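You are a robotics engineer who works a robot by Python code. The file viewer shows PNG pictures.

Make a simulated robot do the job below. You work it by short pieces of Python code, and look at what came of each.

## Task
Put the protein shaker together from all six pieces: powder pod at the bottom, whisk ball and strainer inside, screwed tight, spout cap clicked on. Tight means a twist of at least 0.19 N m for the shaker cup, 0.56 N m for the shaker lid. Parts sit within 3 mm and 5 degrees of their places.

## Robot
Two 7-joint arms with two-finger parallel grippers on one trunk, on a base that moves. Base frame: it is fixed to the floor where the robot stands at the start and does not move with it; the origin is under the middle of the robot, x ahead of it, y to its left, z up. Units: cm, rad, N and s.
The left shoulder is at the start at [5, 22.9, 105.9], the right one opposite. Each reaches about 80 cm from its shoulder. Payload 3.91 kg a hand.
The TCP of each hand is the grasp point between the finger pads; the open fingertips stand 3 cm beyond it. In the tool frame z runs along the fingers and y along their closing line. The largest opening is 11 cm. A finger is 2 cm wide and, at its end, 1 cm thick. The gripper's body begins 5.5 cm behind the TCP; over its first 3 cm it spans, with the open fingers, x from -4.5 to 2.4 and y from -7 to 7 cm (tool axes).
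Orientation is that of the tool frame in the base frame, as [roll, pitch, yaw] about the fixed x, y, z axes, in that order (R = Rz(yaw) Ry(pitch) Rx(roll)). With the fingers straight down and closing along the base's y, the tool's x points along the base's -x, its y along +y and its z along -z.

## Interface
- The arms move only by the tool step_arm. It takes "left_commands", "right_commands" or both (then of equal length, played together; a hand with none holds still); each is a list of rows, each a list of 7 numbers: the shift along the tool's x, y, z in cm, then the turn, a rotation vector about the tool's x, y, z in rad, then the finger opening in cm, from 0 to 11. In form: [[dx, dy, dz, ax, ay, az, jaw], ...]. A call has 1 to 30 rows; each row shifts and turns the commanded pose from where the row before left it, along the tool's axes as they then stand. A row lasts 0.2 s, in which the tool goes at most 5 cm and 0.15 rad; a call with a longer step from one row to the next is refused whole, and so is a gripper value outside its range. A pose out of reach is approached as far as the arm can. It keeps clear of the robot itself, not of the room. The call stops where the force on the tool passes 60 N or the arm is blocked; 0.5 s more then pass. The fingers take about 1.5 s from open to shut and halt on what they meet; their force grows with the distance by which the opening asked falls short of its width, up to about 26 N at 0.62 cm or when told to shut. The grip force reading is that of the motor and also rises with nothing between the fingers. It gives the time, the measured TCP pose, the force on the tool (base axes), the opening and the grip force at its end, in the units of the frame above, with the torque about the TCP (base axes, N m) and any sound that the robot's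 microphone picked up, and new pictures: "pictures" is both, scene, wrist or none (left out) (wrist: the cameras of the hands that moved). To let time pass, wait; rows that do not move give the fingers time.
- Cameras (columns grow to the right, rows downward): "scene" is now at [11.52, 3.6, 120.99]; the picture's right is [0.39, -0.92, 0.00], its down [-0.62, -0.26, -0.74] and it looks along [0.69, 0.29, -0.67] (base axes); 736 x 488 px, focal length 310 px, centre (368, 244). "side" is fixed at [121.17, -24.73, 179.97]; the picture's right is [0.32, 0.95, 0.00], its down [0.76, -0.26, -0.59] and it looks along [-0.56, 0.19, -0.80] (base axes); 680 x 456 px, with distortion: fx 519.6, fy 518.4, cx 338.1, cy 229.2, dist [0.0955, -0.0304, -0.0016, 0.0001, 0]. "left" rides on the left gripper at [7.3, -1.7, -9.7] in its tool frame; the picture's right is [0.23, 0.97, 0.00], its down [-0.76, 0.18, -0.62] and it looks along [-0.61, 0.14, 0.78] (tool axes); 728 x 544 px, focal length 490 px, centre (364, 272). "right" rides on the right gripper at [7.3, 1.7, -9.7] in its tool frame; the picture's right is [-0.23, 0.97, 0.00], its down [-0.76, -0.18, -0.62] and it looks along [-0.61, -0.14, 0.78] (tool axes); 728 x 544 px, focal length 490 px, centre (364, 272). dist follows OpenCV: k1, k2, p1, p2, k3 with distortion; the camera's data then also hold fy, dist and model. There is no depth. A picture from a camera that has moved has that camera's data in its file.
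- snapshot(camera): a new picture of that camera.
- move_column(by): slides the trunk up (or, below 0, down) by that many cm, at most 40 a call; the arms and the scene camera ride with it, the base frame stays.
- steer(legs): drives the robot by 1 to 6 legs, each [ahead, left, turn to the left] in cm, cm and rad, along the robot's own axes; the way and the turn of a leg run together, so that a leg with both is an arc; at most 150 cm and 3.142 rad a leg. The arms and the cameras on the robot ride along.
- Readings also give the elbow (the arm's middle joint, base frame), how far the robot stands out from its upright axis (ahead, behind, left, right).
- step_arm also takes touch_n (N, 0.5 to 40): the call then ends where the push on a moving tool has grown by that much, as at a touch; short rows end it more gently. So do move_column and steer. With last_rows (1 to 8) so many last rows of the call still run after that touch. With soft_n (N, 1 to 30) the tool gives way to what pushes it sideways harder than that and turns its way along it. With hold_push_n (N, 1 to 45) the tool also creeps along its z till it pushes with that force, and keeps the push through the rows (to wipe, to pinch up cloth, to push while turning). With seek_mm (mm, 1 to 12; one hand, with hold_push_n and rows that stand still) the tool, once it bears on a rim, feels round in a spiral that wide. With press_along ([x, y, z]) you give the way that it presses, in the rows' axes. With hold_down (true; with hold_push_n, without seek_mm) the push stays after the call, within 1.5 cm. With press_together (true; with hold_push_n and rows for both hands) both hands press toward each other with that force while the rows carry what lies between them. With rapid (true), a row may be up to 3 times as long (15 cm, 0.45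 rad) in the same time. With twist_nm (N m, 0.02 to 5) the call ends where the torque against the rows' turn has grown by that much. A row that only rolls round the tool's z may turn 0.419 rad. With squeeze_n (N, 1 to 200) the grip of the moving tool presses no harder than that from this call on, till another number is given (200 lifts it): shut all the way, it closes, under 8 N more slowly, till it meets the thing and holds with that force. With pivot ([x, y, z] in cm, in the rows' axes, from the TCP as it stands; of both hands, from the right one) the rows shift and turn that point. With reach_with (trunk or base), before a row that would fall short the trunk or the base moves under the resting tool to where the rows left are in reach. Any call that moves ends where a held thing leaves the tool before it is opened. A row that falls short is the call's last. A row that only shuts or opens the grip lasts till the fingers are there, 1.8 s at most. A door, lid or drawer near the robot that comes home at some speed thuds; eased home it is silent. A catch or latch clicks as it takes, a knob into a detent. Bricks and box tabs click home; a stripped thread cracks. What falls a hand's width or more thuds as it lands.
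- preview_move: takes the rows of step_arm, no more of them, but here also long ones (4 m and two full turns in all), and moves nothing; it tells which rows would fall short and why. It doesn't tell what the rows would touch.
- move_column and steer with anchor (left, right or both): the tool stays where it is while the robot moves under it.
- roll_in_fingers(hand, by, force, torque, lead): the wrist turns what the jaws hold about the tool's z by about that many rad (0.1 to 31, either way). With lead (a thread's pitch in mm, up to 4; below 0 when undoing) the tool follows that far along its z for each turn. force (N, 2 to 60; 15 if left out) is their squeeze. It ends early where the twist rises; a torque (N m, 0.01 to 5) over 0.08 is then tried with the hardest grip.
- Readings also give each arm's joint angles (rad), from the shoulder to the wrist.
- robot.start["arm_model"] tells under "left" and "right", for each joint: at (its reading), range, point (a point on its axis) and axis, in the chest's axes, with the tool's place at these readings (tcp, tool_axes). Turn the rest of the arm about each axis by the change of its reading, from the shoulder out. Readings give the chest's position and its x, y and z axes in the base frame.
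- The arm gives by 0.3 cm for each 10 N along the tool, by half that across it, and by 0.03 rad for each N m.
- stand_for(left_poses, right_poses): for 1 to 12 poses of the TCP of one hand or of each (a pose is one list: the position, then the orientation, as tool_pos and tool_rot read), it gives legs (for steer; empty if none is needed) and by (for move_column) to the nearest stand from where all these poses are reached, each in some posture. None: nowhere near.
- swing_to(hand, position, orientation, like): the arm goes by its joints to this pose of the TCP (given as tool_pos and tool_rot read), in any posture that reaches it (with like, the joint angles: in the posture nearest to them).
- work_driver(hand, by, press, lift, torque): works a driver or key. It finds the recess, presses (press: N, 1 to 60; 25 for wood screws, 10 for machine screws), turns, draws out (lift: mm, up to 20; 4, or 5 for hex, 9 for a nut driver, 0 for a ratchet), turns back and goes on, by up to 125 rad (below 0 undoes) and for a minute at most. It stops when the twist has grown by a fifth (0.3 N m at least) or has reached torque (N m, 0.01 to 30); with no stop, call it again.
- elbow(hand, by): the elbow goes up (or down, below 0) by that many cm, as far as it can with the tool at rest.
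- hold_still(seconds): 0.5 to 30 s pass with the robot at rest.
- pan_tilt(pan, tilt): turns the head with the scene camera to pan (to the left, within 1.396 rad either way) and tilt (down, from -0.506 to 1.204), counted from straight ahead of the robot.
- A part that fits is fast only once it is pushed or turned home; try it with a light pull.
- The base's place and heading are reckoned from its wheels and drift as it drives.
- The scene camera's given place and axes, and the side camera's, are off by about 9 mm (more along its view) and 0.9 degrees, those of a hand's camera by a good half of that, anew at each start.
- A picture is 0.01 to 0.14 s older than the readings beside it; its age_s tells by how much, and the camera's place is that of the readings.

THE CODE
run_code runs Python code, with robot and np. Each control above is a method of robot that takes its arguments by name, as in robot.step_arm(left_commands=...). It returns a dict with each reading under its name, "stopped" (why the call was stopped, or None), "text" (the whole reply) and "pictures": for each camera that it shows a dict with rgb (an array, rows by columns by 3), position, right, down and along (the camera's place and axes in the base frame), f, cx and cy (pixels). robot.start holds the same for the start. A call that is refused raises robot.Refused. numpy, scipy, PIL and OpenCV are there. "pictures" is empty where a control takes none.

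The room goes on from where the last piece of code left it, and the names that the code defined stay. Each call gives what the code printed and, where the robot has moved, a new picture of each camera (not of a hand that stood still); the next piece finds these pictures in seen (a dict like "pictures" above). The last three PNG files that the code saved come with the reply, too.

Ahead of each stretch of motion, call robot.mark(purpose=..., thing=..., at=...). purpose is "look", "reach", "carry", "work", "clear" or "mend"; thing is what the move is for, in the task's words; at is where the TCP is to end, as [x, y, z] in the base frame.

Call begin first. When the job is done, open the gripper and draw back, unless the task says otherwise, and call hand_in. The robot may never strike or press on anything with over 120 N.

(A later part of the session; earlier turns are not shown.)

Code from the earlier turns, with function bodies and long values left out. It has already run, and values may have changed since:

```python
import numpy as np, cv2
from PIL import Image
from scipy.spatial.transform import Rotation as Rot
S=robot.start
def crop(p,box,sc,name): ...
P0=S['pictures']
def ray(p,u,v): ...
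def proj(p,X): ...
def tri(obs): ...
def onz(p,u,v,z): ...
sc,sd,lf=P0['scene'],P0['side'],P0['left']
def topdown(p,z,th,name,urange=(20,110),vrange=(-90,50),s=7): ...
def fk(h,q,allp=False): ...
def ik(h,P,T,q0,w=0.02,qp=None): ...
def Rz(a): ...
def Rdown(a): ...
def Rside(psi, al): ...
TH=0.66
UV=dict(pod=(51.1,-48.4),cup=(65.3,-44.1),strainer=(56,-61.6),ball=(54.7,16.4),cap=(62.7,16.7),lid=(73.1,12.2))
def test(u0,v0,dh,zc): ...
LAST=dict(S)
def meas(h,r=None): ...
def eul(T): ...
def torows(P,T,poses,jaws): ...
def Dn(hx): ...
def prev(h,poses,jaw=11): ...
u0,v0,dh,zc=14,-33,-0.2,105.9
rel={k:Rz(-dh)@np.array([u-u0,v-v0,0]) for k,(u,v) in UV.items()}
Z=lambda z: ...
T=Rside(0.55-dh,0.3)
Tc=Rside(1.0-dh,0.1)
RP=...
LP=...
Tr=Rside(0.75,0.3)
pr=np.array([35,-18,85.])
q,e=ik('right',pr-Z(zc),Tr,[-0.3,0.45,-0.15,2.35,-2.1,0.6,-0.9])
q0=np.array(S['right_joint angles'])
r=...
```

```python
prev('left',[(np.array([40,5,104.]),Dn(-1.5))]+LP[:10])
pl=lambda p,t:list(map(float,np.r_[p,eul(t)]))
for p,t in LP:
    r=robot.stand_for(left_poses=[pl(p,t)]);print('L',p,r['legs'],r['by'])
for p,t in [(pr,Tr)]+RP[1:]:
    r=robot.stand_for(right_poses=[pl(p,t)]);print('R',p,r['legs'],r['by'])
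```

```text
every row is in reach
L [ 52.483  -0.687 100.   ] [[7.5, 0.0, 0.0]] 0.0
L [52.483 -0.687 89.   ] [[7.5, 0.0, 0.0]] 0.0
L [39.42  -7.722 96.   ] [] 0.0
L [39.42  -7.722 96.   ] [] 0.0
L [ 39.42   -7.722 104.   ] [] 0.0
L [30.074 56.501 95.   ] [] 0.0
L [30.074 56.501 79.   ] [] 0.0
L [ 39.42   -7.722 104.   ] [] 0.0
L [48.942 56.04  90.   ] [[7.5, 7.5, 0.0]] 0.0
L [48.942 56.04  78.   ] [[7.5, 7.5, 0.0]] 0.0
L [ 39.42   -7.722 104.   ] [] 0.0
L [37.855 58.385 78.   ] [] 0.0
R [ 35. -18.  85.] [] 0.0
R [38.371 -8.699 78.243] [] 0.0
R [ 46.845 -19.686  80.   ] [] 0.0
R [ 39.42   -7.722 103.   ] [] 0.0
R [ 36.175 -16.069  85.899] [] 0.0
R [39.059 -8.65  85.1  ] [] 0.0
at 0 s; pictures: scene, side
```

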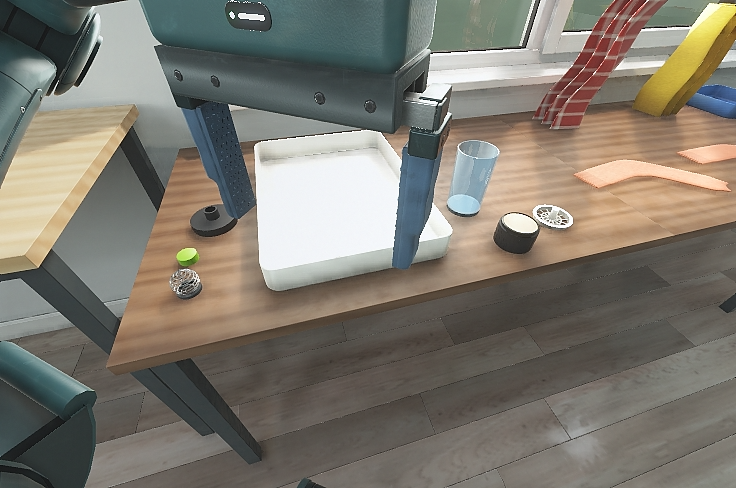

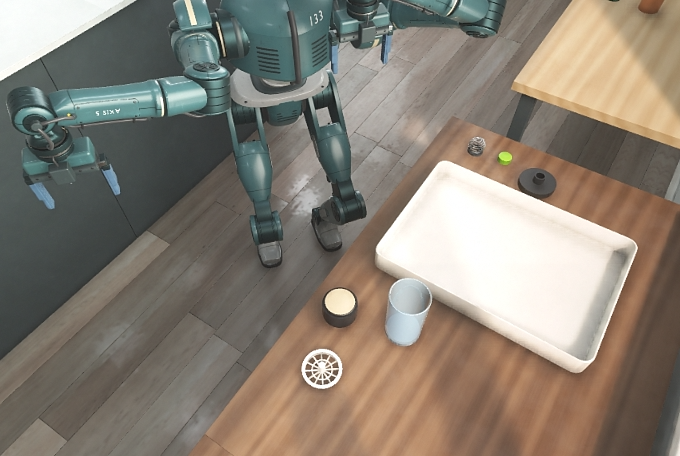

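```python
def upd(r,show=True):
    global LAST
    LAST={**LAST,**r}
    if show: print(r['text'])
    return r
fl=lambda a:[float(x) for x in a]
Tr=Rside(0.95,0.3);pr=np.array([33.5,-14.5,85.])
q,e=ik('right',pr-Z(zc),Tr,[-0.3,0.55,-0.1,2.35,-1.9,0.8,-0.9]);print(q,e,fk('right',q,1)[2][3]+Z(zc))
robot.mark(purpose='reach',thing='powder pod',at=fl(pr))
r=upd(robot.swing_to(hand='right',position=fl(pr),orientation=fl(eul(Tr)),like=fl(q)))
```

```text
[-0.414  0.57   0.075  2.451 -1.842  0.852 -0.684] 9.839498083425e-06 [ -3.644 -39.745  81.27 ]
clock: 4.9
left_tool_pos: [26.08, 12.1, 108.94]
left_tool_rot: [-3.141, 0.0, 3.139]
left_contact_force: [0.3, 0.6, 0.4]
left_wrist_torque: [-0.04, -0.01, -0.01]
left_gripper_width: 11.01
left_gripper_force: 0.0
left_joint angles: [1.902, 0.611, -1.051, 2.155, -0.904, 1.962, -1.386]
left_elbow: [29.81, 39.22, 115.13]
right_tool_pos: [33.51, -14.58, 84.95]
right_tool_rot: [3.139, -1.273, 0.951]
right_contact_force: [0.2, 0.3, -1.3]
right_wrist_torque: [-0.01, -0.02, -0.03]
right_gripper_width: 11.01
right_gripper_force: 0.0
right_joint angles: [-0.396, 1.066, -0.145, 2.454, -1.902, 0.356, -0.421]
right_elbow: [1.14, -49.59, 91.04]
trunk travel left (down, up): [-27.9, 22.4]
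robot x, y, heading: [-0.08, -0.09, -0.001]
stands out: [40.6, 29.5, 46.2, 57.3]
chest position: [-0.0, 0.01, 105.76]
chest axes: [[1.0, 0.0, 0.0], [0.0, 1.0, 0.0], [0.0, 0.0, 1.0]]
head pan, tilt: [0.398, 0.733]
at 5 s; pictures: scene, right, side
```

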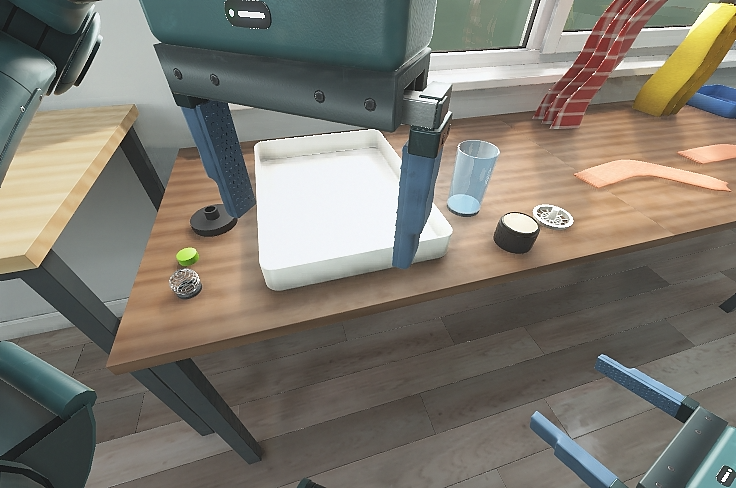

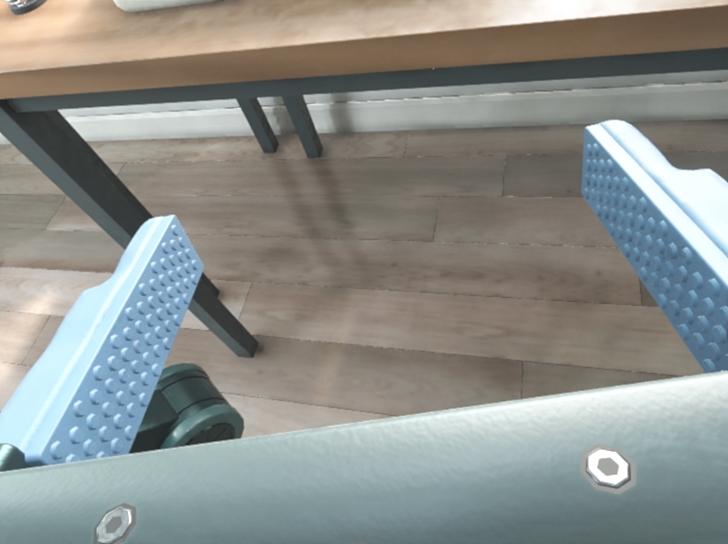

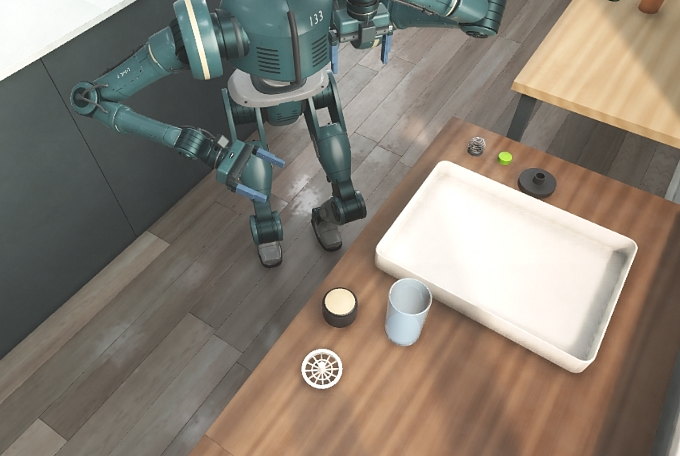

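```python
LOG=[]
def keep(pics,tag=''):
    LOG.append(dict(tag=tag,pics=dict(pics),L=meas('left'),R=meas('right'),r={k:v for k,v in LAST.items() if k not in('pictures','arm_model')}));return len(LOG)-1
LOG.append(dict(tag='start',pics=P0,L=meas('left',S),R=meas('right',S),r=S))
keep(seen,'ready')
D=Rz(TH)@np.array([16.5,-33,0]);a=0.46
V=np.array([[np.sin(a),-(1-np.cos(a))],[1-np.cos(a),np.sin(a)]])/a
leg=np.linalg.solve(V,D[:2]);print(D,leg)
robot.mark(purpose='reach',thing='powder pod',at=fl(D+Rz(a)@pr))
r=upd(robot.steer(legs=[[float(leg[0]),float(leg[1]),a]]))
keep(r['pictures'],'drove')
robot.mark(purpose='look',thing='shaker parts',at=fl(meas('right')[0]))
r=upd(robot.pan_tilt(pan=-0.2,tilt=0.85))
```

```text
[ 33.268 -15.953   0.   ] [ 29.01  -23.323]
clock: 7.6
left_tool_pos: [50.81, 6.84, 108.88]
left_tool_rot: [-3.14, 0.002, -2.684]
left_contact_force: [-0.8, 0.0, -0.2]
left_wrist_torque: [0.04, -0.02, -0.02]
left_gripper_width: 11.01
left_gripper_force: 0.0
left_joint angles: [1.902, 0.611, -1.051, 2.155, -0.904, 1.962, -1.386]
left_elbow: [41.92, 32.67, 115.32]
right_tool_pos: [69.32, -14.0, 85.01]
right_tool_rot: [3.141, -1.272, 1.407]
right_contact_force: [0.0, 0.1, 0.4]
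right_wrist_torque: [0.04, -0.01, -0.03]
right_gripper_width: 11.01
right_gripper_force: 0.1
right_joint angles: [-0.393, 1.068, -0.145, 2.454, -1.899, 0.356, -0.421]
right_elbow: [56.12, -60.14, 91.19]
trunk travel left (down, up): [-27.8, 22.5]
robot x, y, heading: [32.92, -15.68, 0.458]
stands out: [40.6, 29.5, 46.2, 57.3]
chest position: [32.82, -15.7, 105.86]
chest axes: [[0.8969, 0.4423, 0.0004], [-0.4423, 0.8969, -0.0003], [-0.0005, 0.0001, 1.0]]
head pan, tilt: [0.398, 0.733]
clock: 9.2
left_tool_pos: [50.9, 6.81, 108.94]
left_tool_rot: [-3.14, 0.002, -2.684]
left_contact_force: [-0.7, -0.1, -0.6]
left_wrist_torque: [-0.03, -0.03, -0.01]
left_gripper_width: 11.01
left_gripper_force: 0.0
left_joint angles: [1.902, 0.611, -1.051, 2.155, -0.904, 1.962, -1.386]
left_elbow: [42.19, 32.21, 115.43]
right_tool_pos: [69.39, -13.97, 85.04]
right_tool_rot: [-3.141, -1.275, 1.402]
right_contact_force: [0.0, 0.1, 0.2]
right_wrist_torque: [-0.02, 0.02, 0.02]
right_gripper_width: 11.01
right_gripper_force: 0.0
right_joint angles: [-0.393, 1.066, -0.145, 2.454, -1.899, 0.356, -0.421]
right_elbow: [56.12, -60.14, 91.19]
trunk travel left (down, up): [-27.8, 22.5]
robot x, y, heading: [32.96, -15.69, 0.458]
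stands out: [40.6, 29.5, 46.2, 57.3]
chest position: [32.84, -15.75, 105.87]
chest axes: [[0.8968, 0.4424, 0.0], [-0.4424, 0.8968, 0.0], [0.0, 0.0, 1.0]]
head pan, tilt: [-0.199, 0.85]
at 9 s; pictures: scene, right, left, side
```

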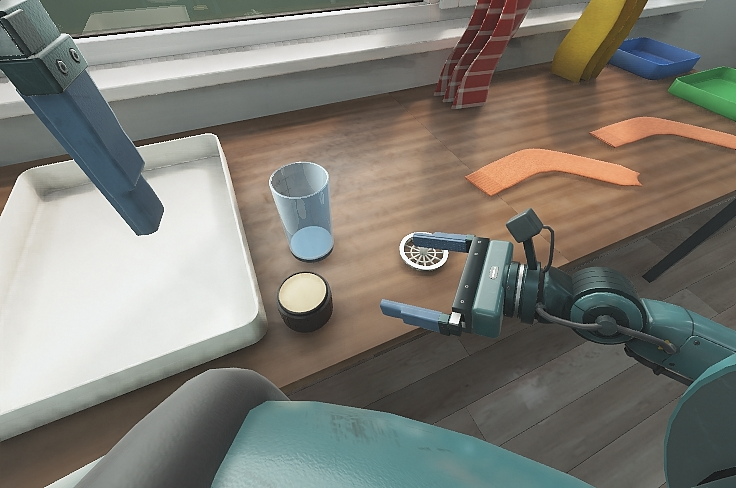

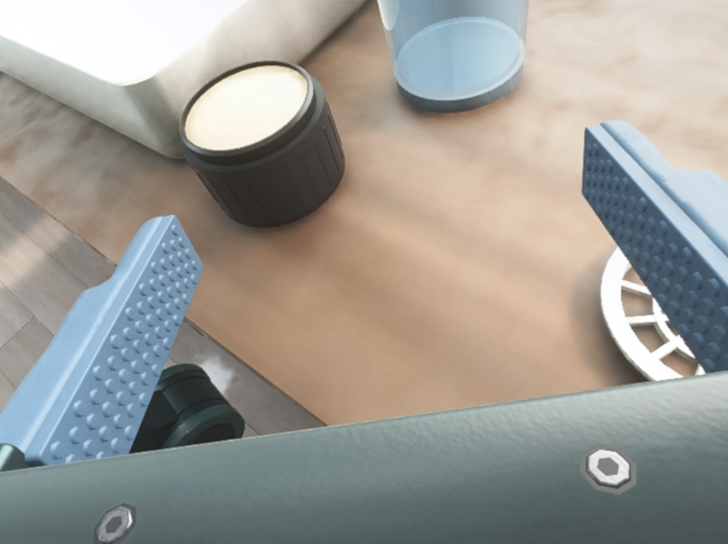

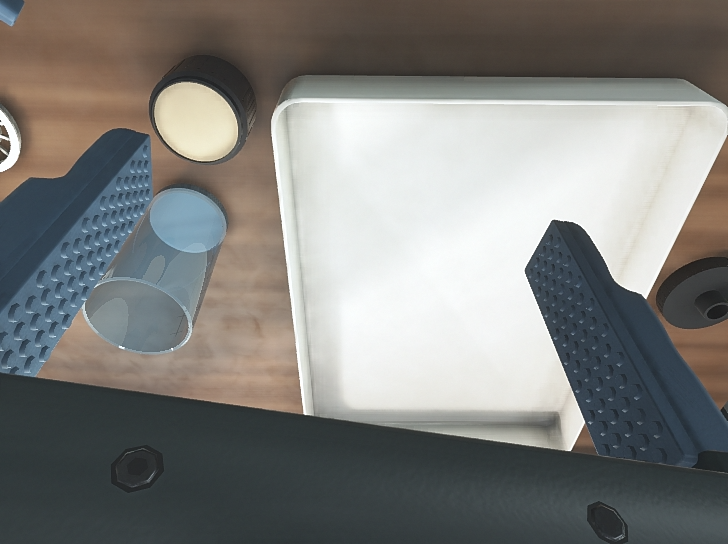

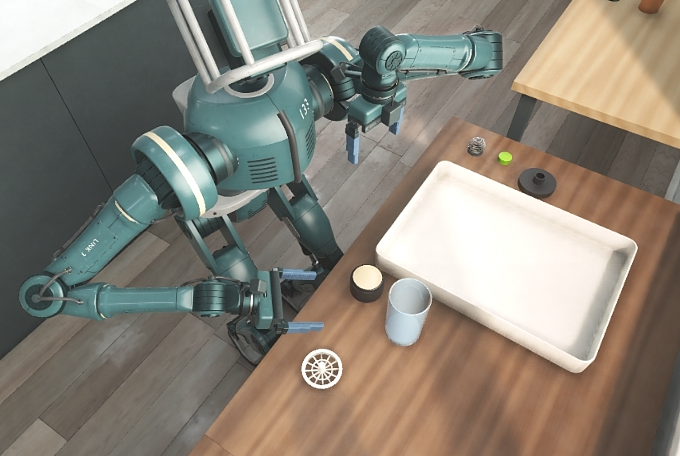

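```python
i3=keep(seen,'stand');P3=dict(seen)
for k,p in P3.items(): print(k,p['position'],p['along'])
print(onz(P3['side'],367.5,277,80.5),onz(P3['left'],196,121,80.5),onz(P3['right'],247,108,80.5),onz(P3['scene'],302,293,80.5))
Image.fromarray(LOG[2]['pics']['scene']['rgb']).save('a.png')
crop(P3['right'],(150,0,550,260),3.5,'b.png')
crop(P3['left'],(60,40,330,370),4,'c.png')
```

```text
scene [ 43.89 -12.26 119.88] [ 0.638  0.169 -0.751]
right [ 69.78 -21.28  94.79] [-0.046  0.586 -0.809]
left [ 45.11   1.94 118.59] [ 0.481  0.396 -0.782]
side [121.17 -24.73 179.97] [-0.562  0.192 -0.804]
[66.318  0.95  80.5  ] [65.128  1.091 80.5  ] [65.567  1.112 80.5  ] [65.456  3.59  80.5  ]
at 9 s; pictures: a.png, b.png, c.png
```

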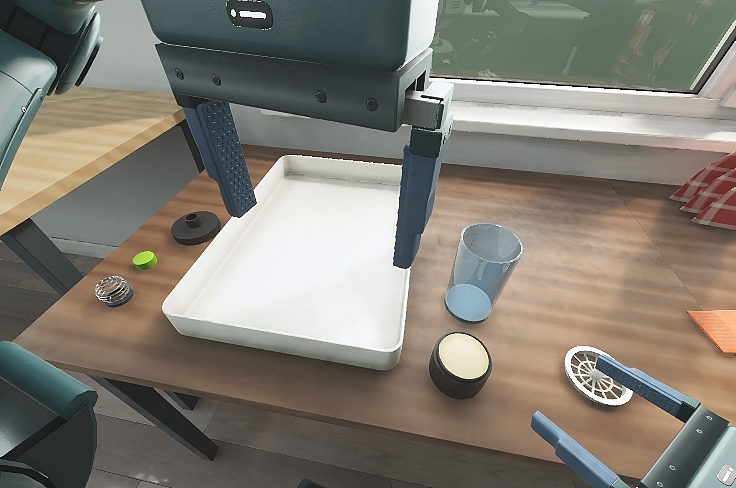

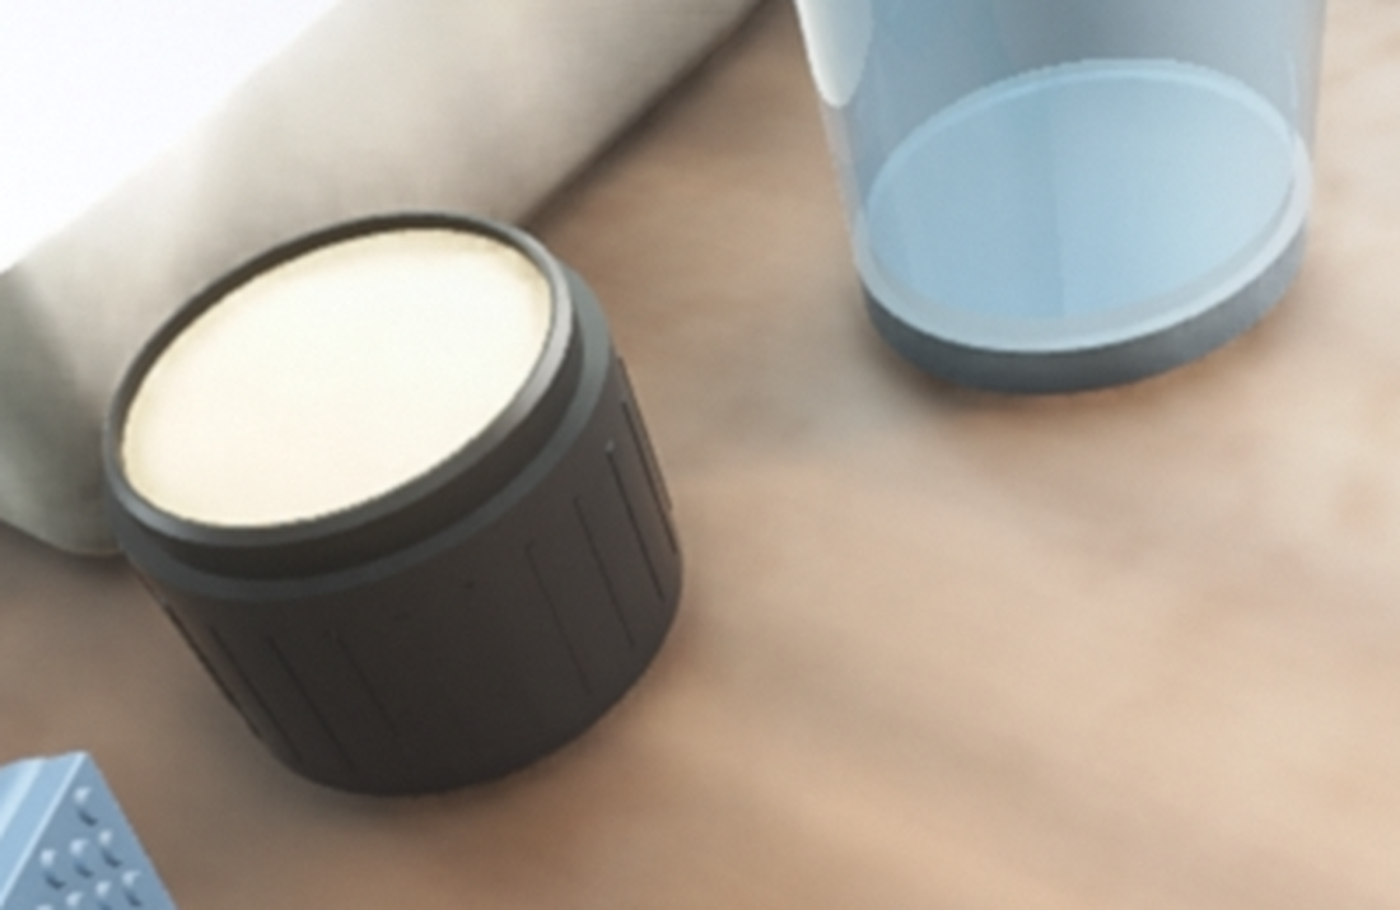

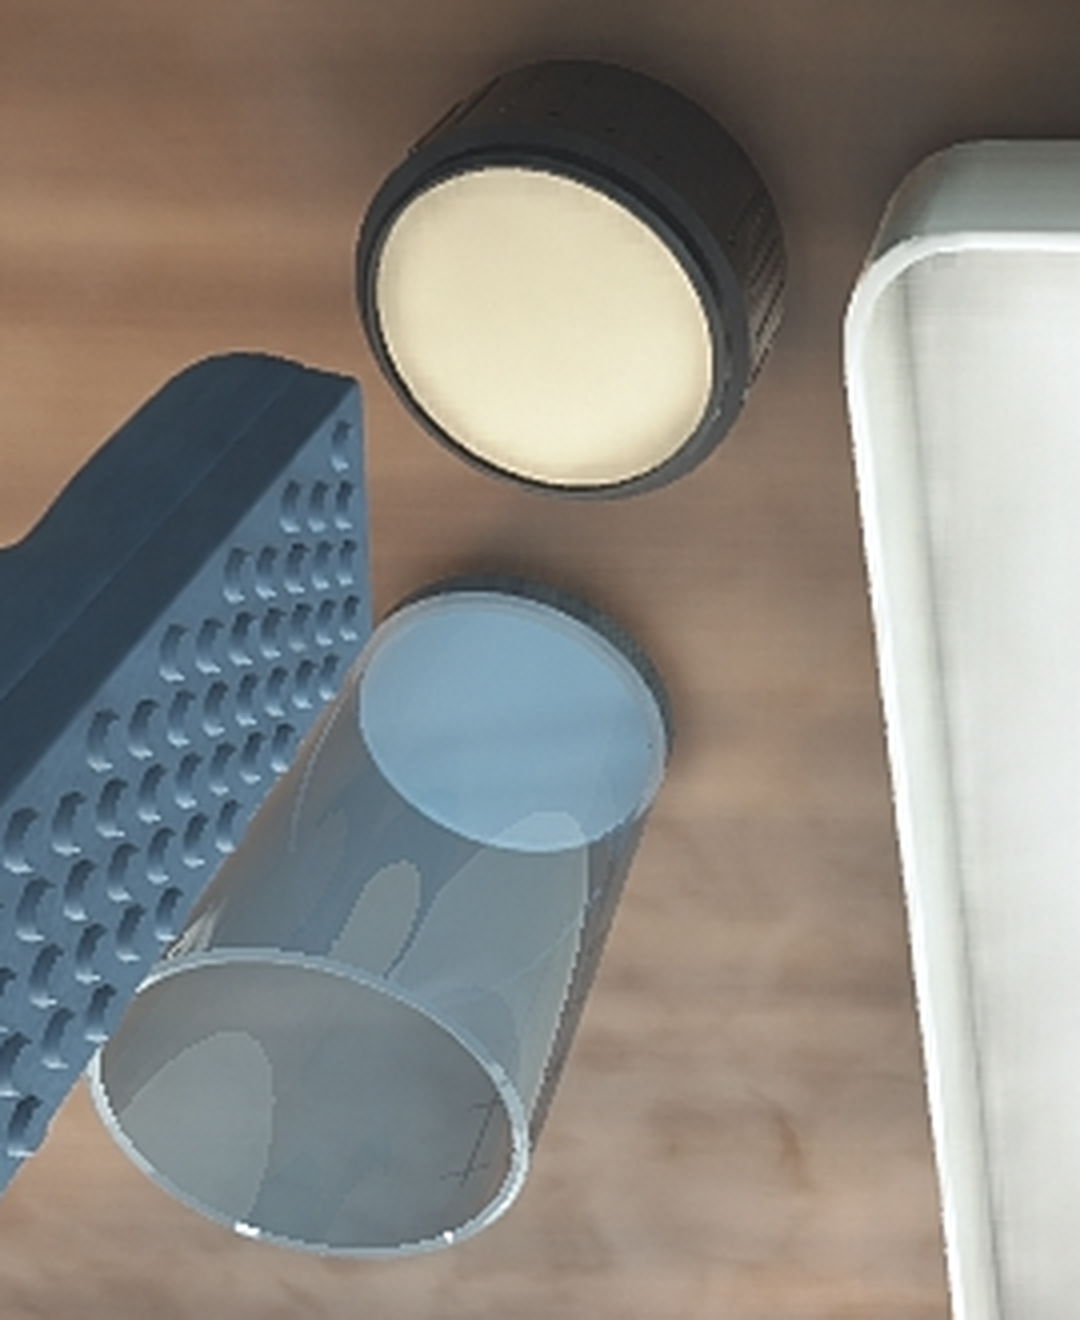

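```python
def camR(p): return np.stack([p['right'],p['down'],p['along']],1)
for h in ('left','right'):
    for e in LOG:
        if h in e['pics']:
            p=e['pics'][h];P,T=e['L' if h=='left' else 'R']
            print(h,e['tag'],T.T@(p['position']-P),(T.T@camR(p)).T.ravel())
    print(proj(p,[P+T@np.array(x) for x in ([1,-5.5,3],[-1,-5.5,3],[1,5.5,3],[-1,5.5,3])]))
def multi(items,name,cols=2):
    ims=[]
    for p,box,s in items:
        im=Image.fromarray(p['rgb'] if isinstance(p,dict) else p).crop(box);ims.append(im.resize((int(im.width*s),int(im.height*s)),Image.LANCZOS))
    w=max(i.width for i in ims);h=max(i.height for i in ims)
    o=Image.new('RGB',(w*cols,h*((len(ims)+cols-1)//cols)))
    for k,i in enumerate(ims): o.paste(i,(w*(k%cols),h*(k//cols)))
    o.save(name)
multi([(P3['right'],(130,195,230,295),6),(P3['right'],(560,110,660,210),6),(P3['left'],(80,115,180,215),6),(P3['left'],(500,200,600,300),6)],'a.png')
crop(P3['scene'],(370,195,600,350),6,'b.png')
crop(P3['side'],(190,240,440,400),5,'c.png')
```

```text
left start [ 7.215 -1.874 -9.599] [ 0.229  0.973 -0.001 -0.762  0.179 -0.622 -0.605  0.144  0.783]
left ready [ 7.215 -1.874 -9.609] [ 0.229  0.973 -0.001 -0.763  0.179 -0.622 -0.605  0.144  0.783]
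left stand [ 7.327 -1.826 -9.662] [ 0.228  0.974 -0.003 -0.763  0.176 -0.622 -0.605  0.144  0.783]
[[176.459 135.041]
 [176.732 198.33 ]
 [550.909 213.864]
 [522.848 264.922]]
right start [ 7.241  1.852 -9.772] [-0.227  0.974  0.002 -0.762 -0.177 -0.623 -0.606 -0.143  0.782]
right ready [ 7.319  1.587 -9.789] [-0.226  0.974 -0.002 -0.762 -0.178 -0.623 -0.607 -0.14   0.782]
right stand [ 7.245  1.607 -9.674] [-0.225  0.974  0.003 -0.761 -0.173 -0.625 -0.608 -0.143  0.781]
[[181.631 207.847]
 [209.37  259.561]
 [559.23  129.073]
 [558.022 193.123]]
at 9 s; pictures: a.png, b.png, c.png
```

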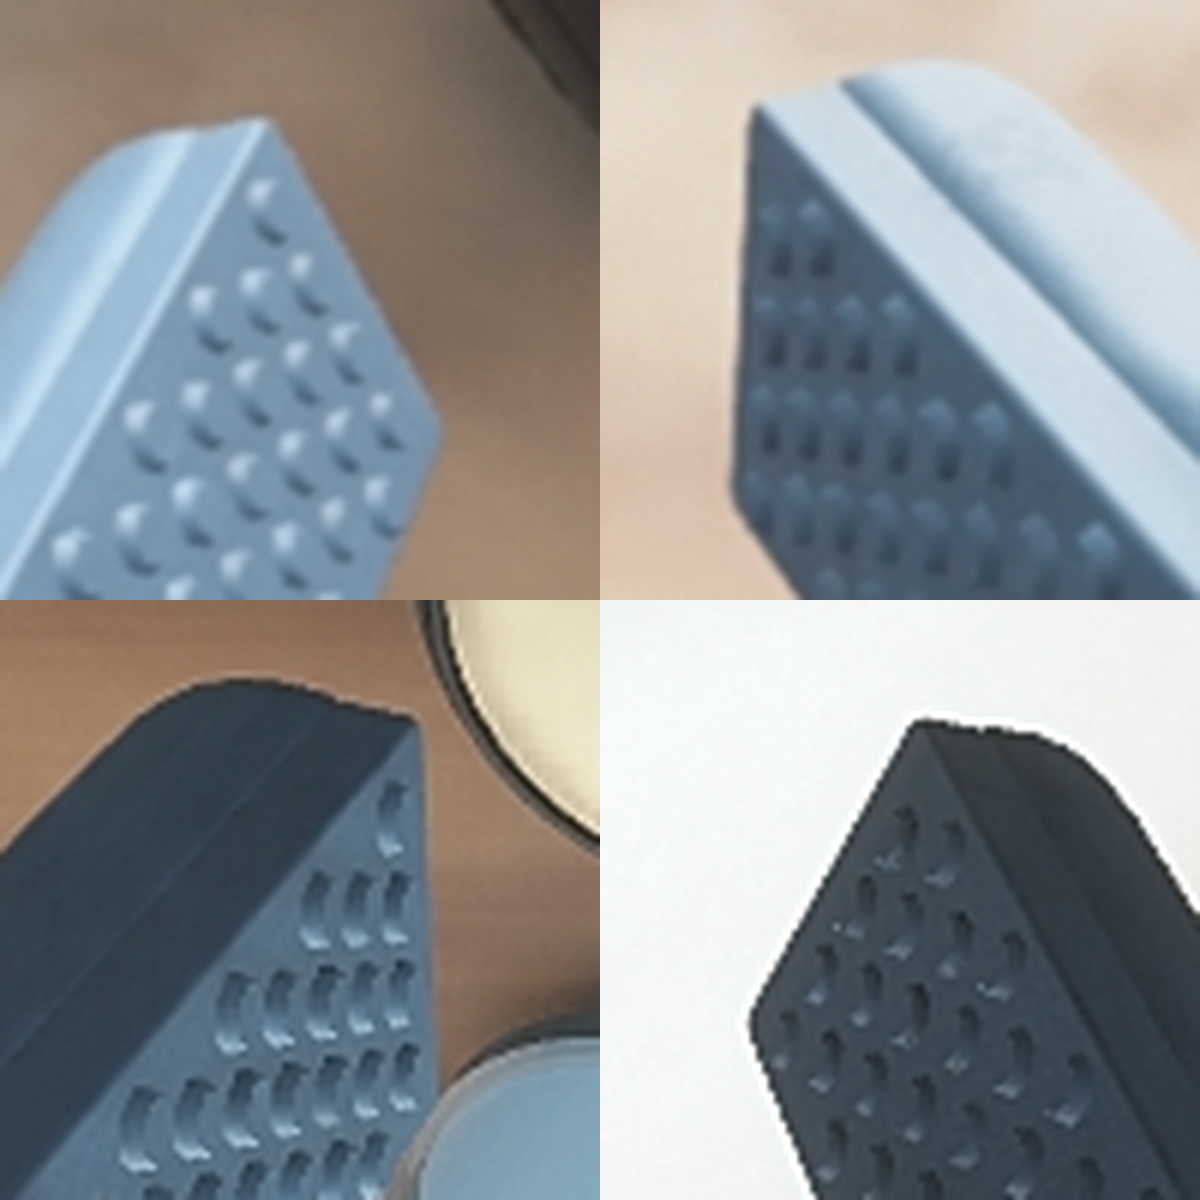

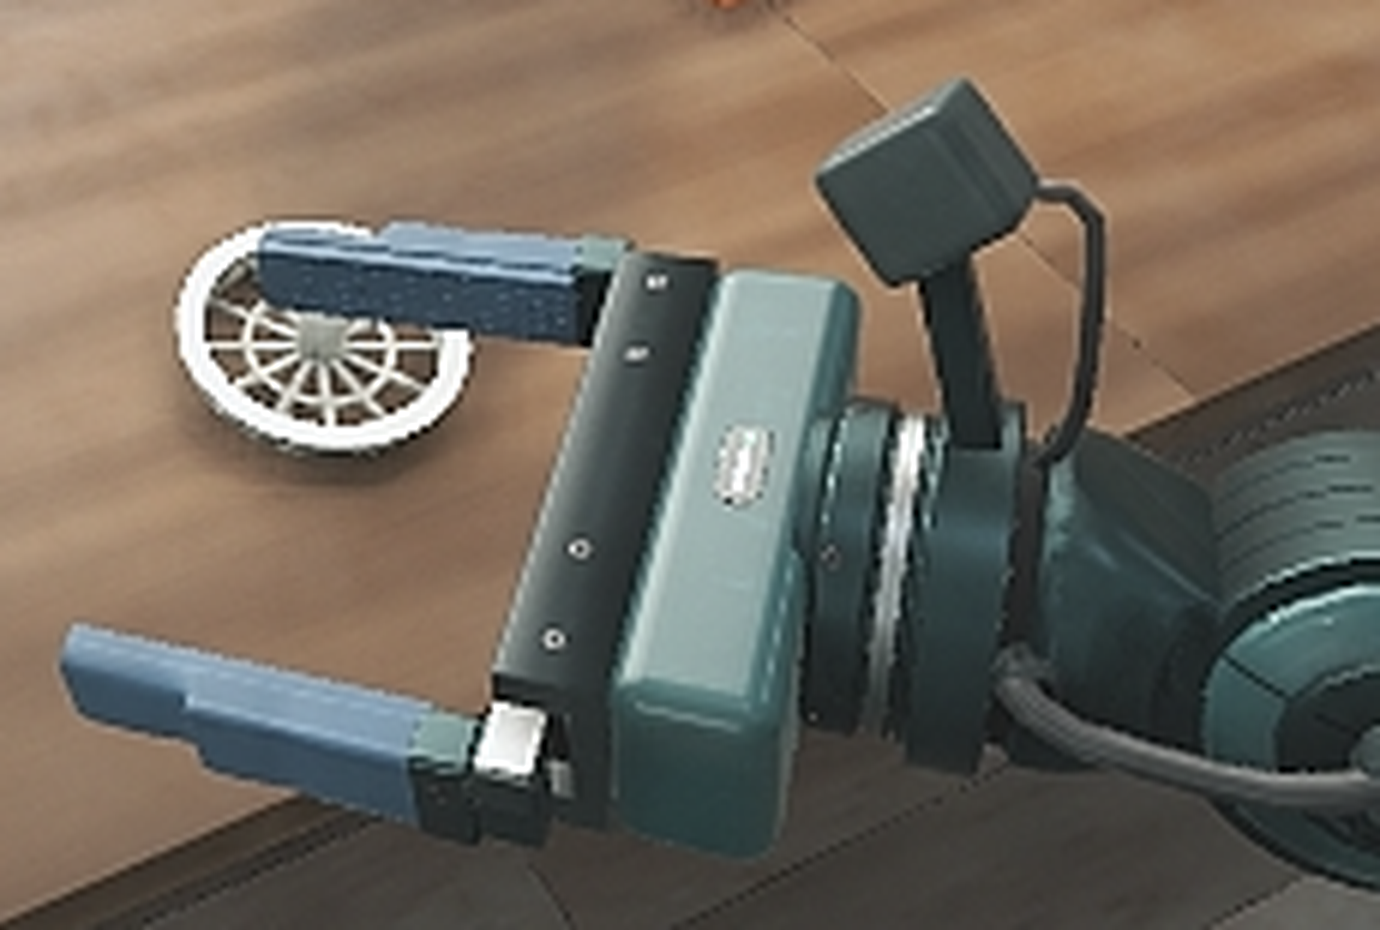

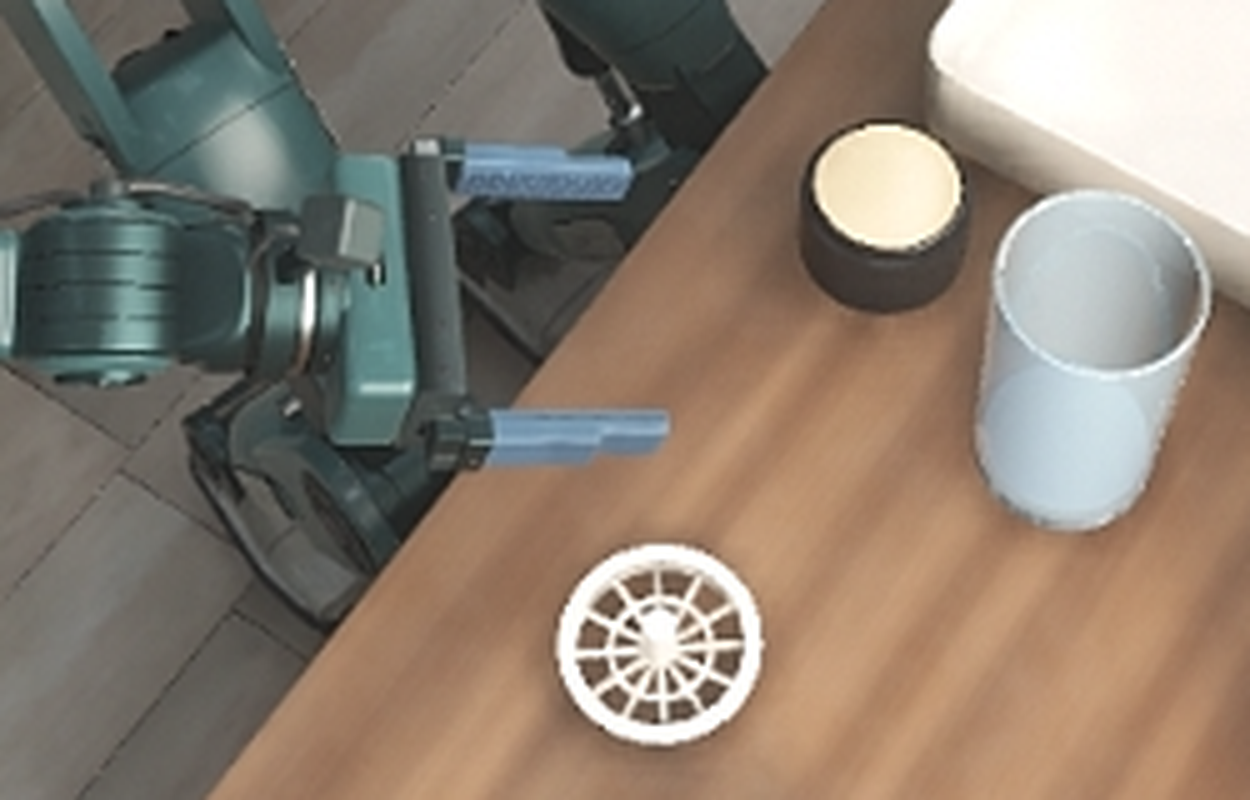

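```python
crop(LOG[2]['pics']['scene'],(415,210,665,440),5,'a.png')
crop(LOG[2]['pics']['scene'],(140,20,470,280),4,'b.png')
crop(P3['scene'],(250,150,370,340),6,'c.png')
```

```text
at 9 s; pictures: a.png, b.png, c.png
```

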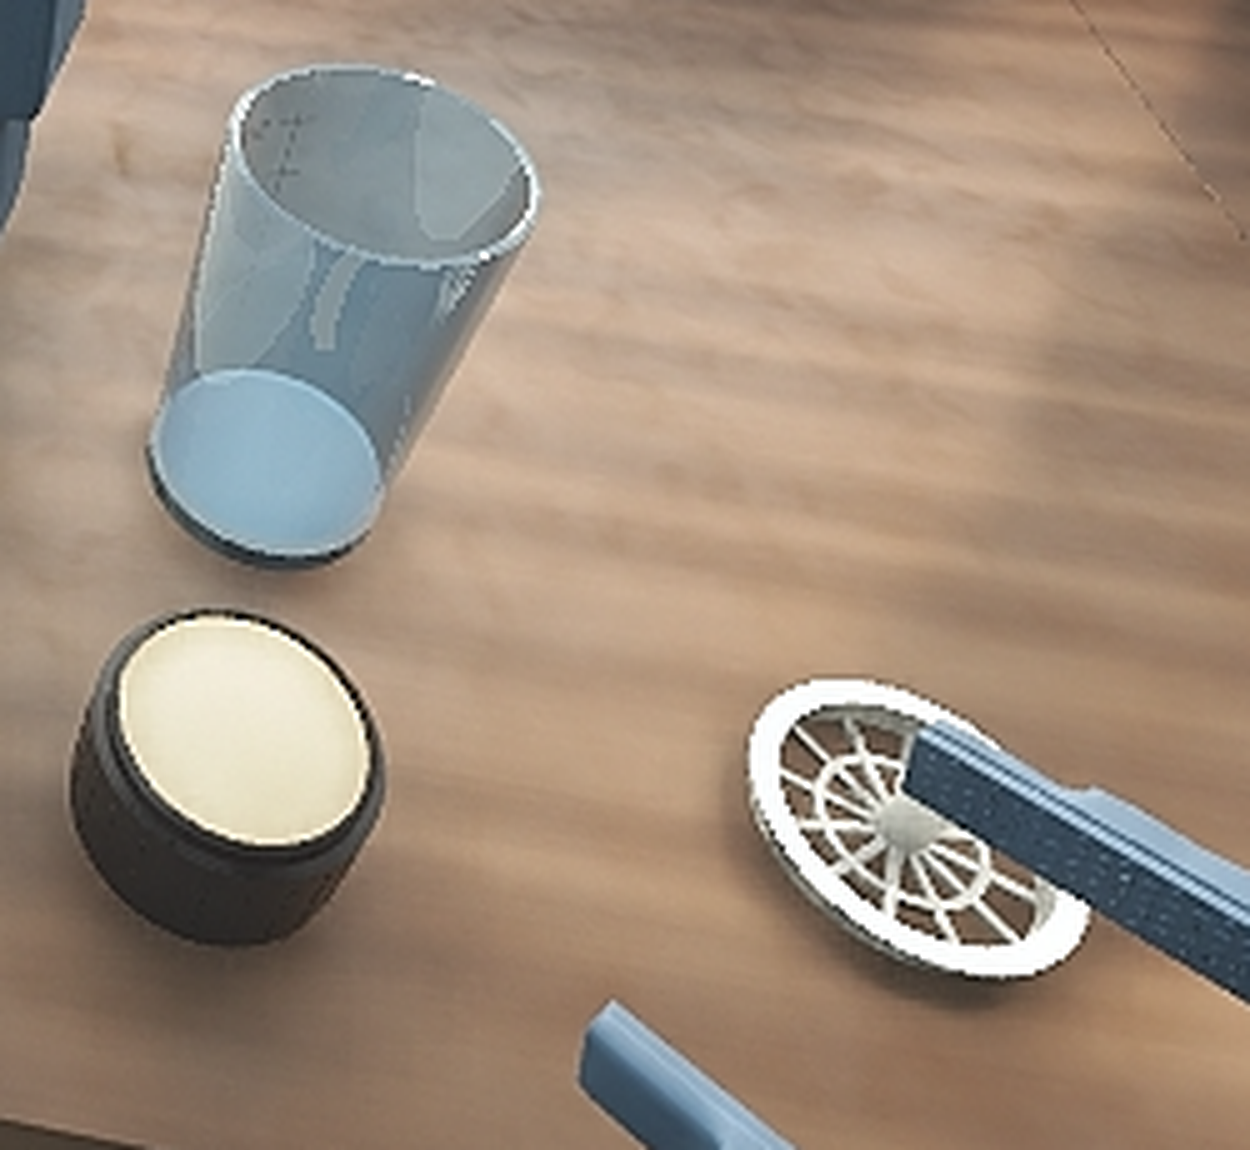

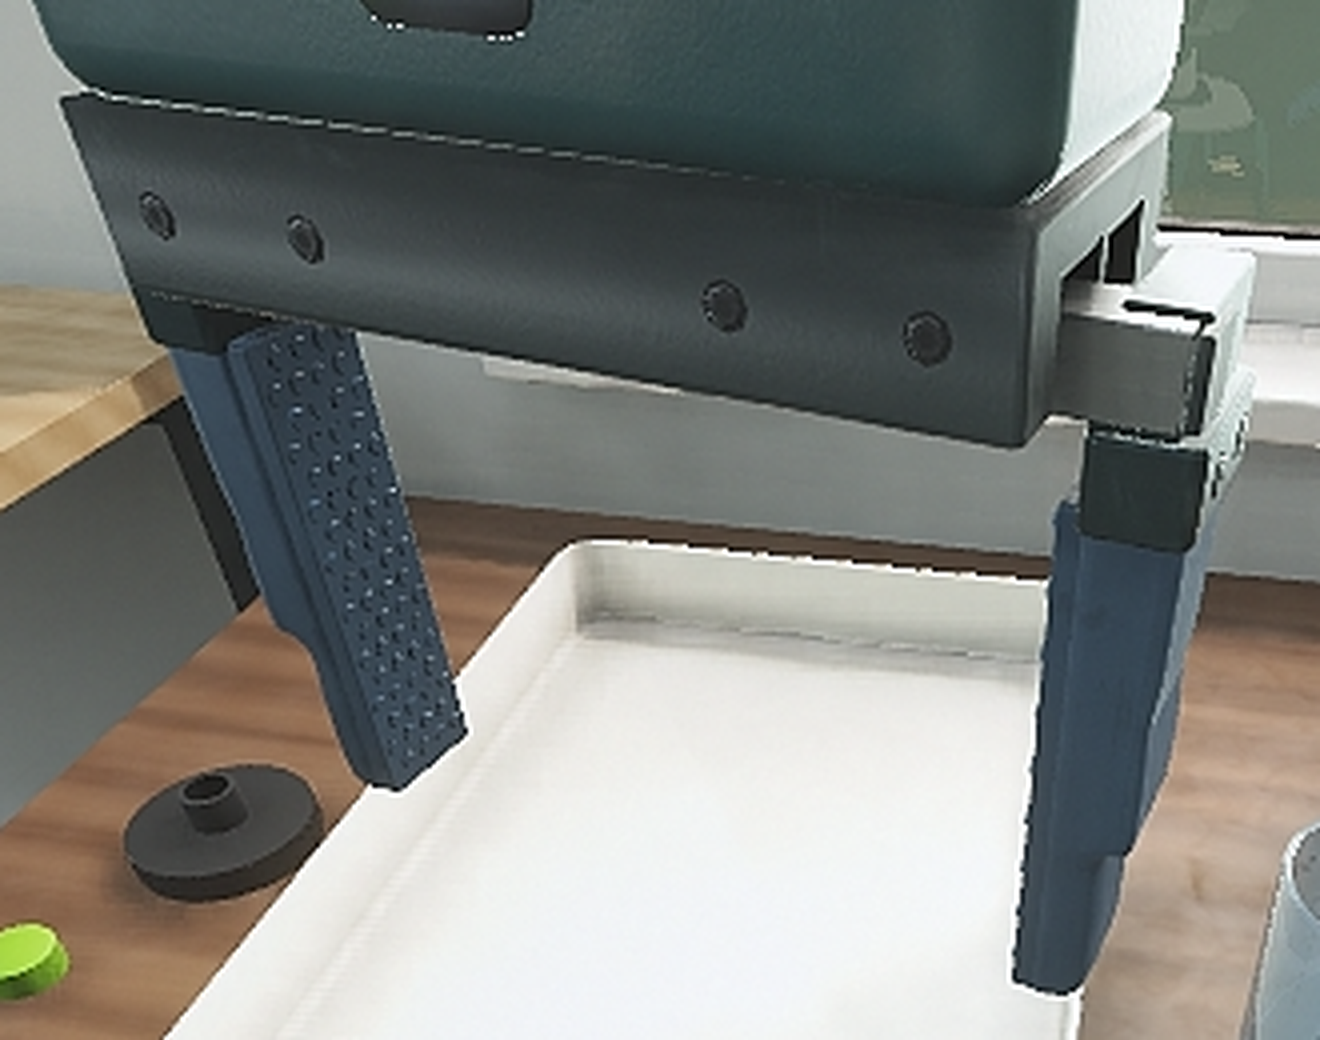

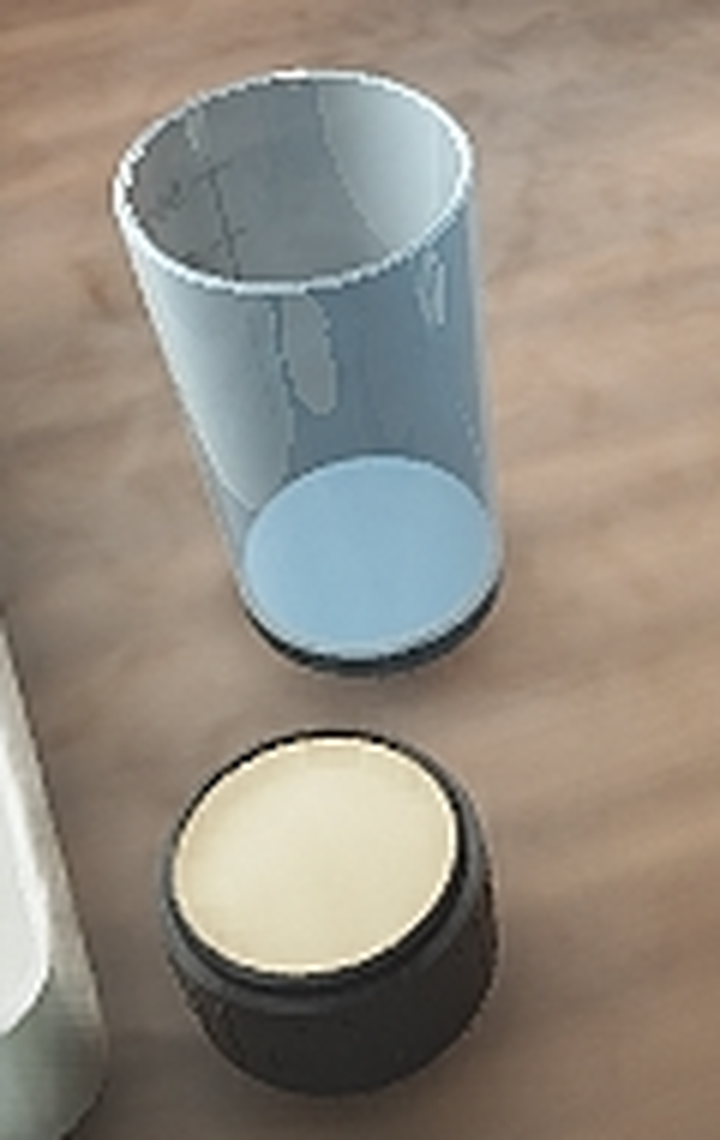

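```python
crop(LOG[0]['pics']['right'],(0,100,728,544),2,'a.png')
im=np.clip((P3['left']['rgb']/255.)**0.6*255,0,255).astype(np.uint8)
crop(im,(0,100,728,544),2,'b.png')
crop(LOG[2]['pics']['scene'],(80,195,240,320),7,'c.png')
```

```text
at 9 s; pictures: a.png, b.png, c.png
```

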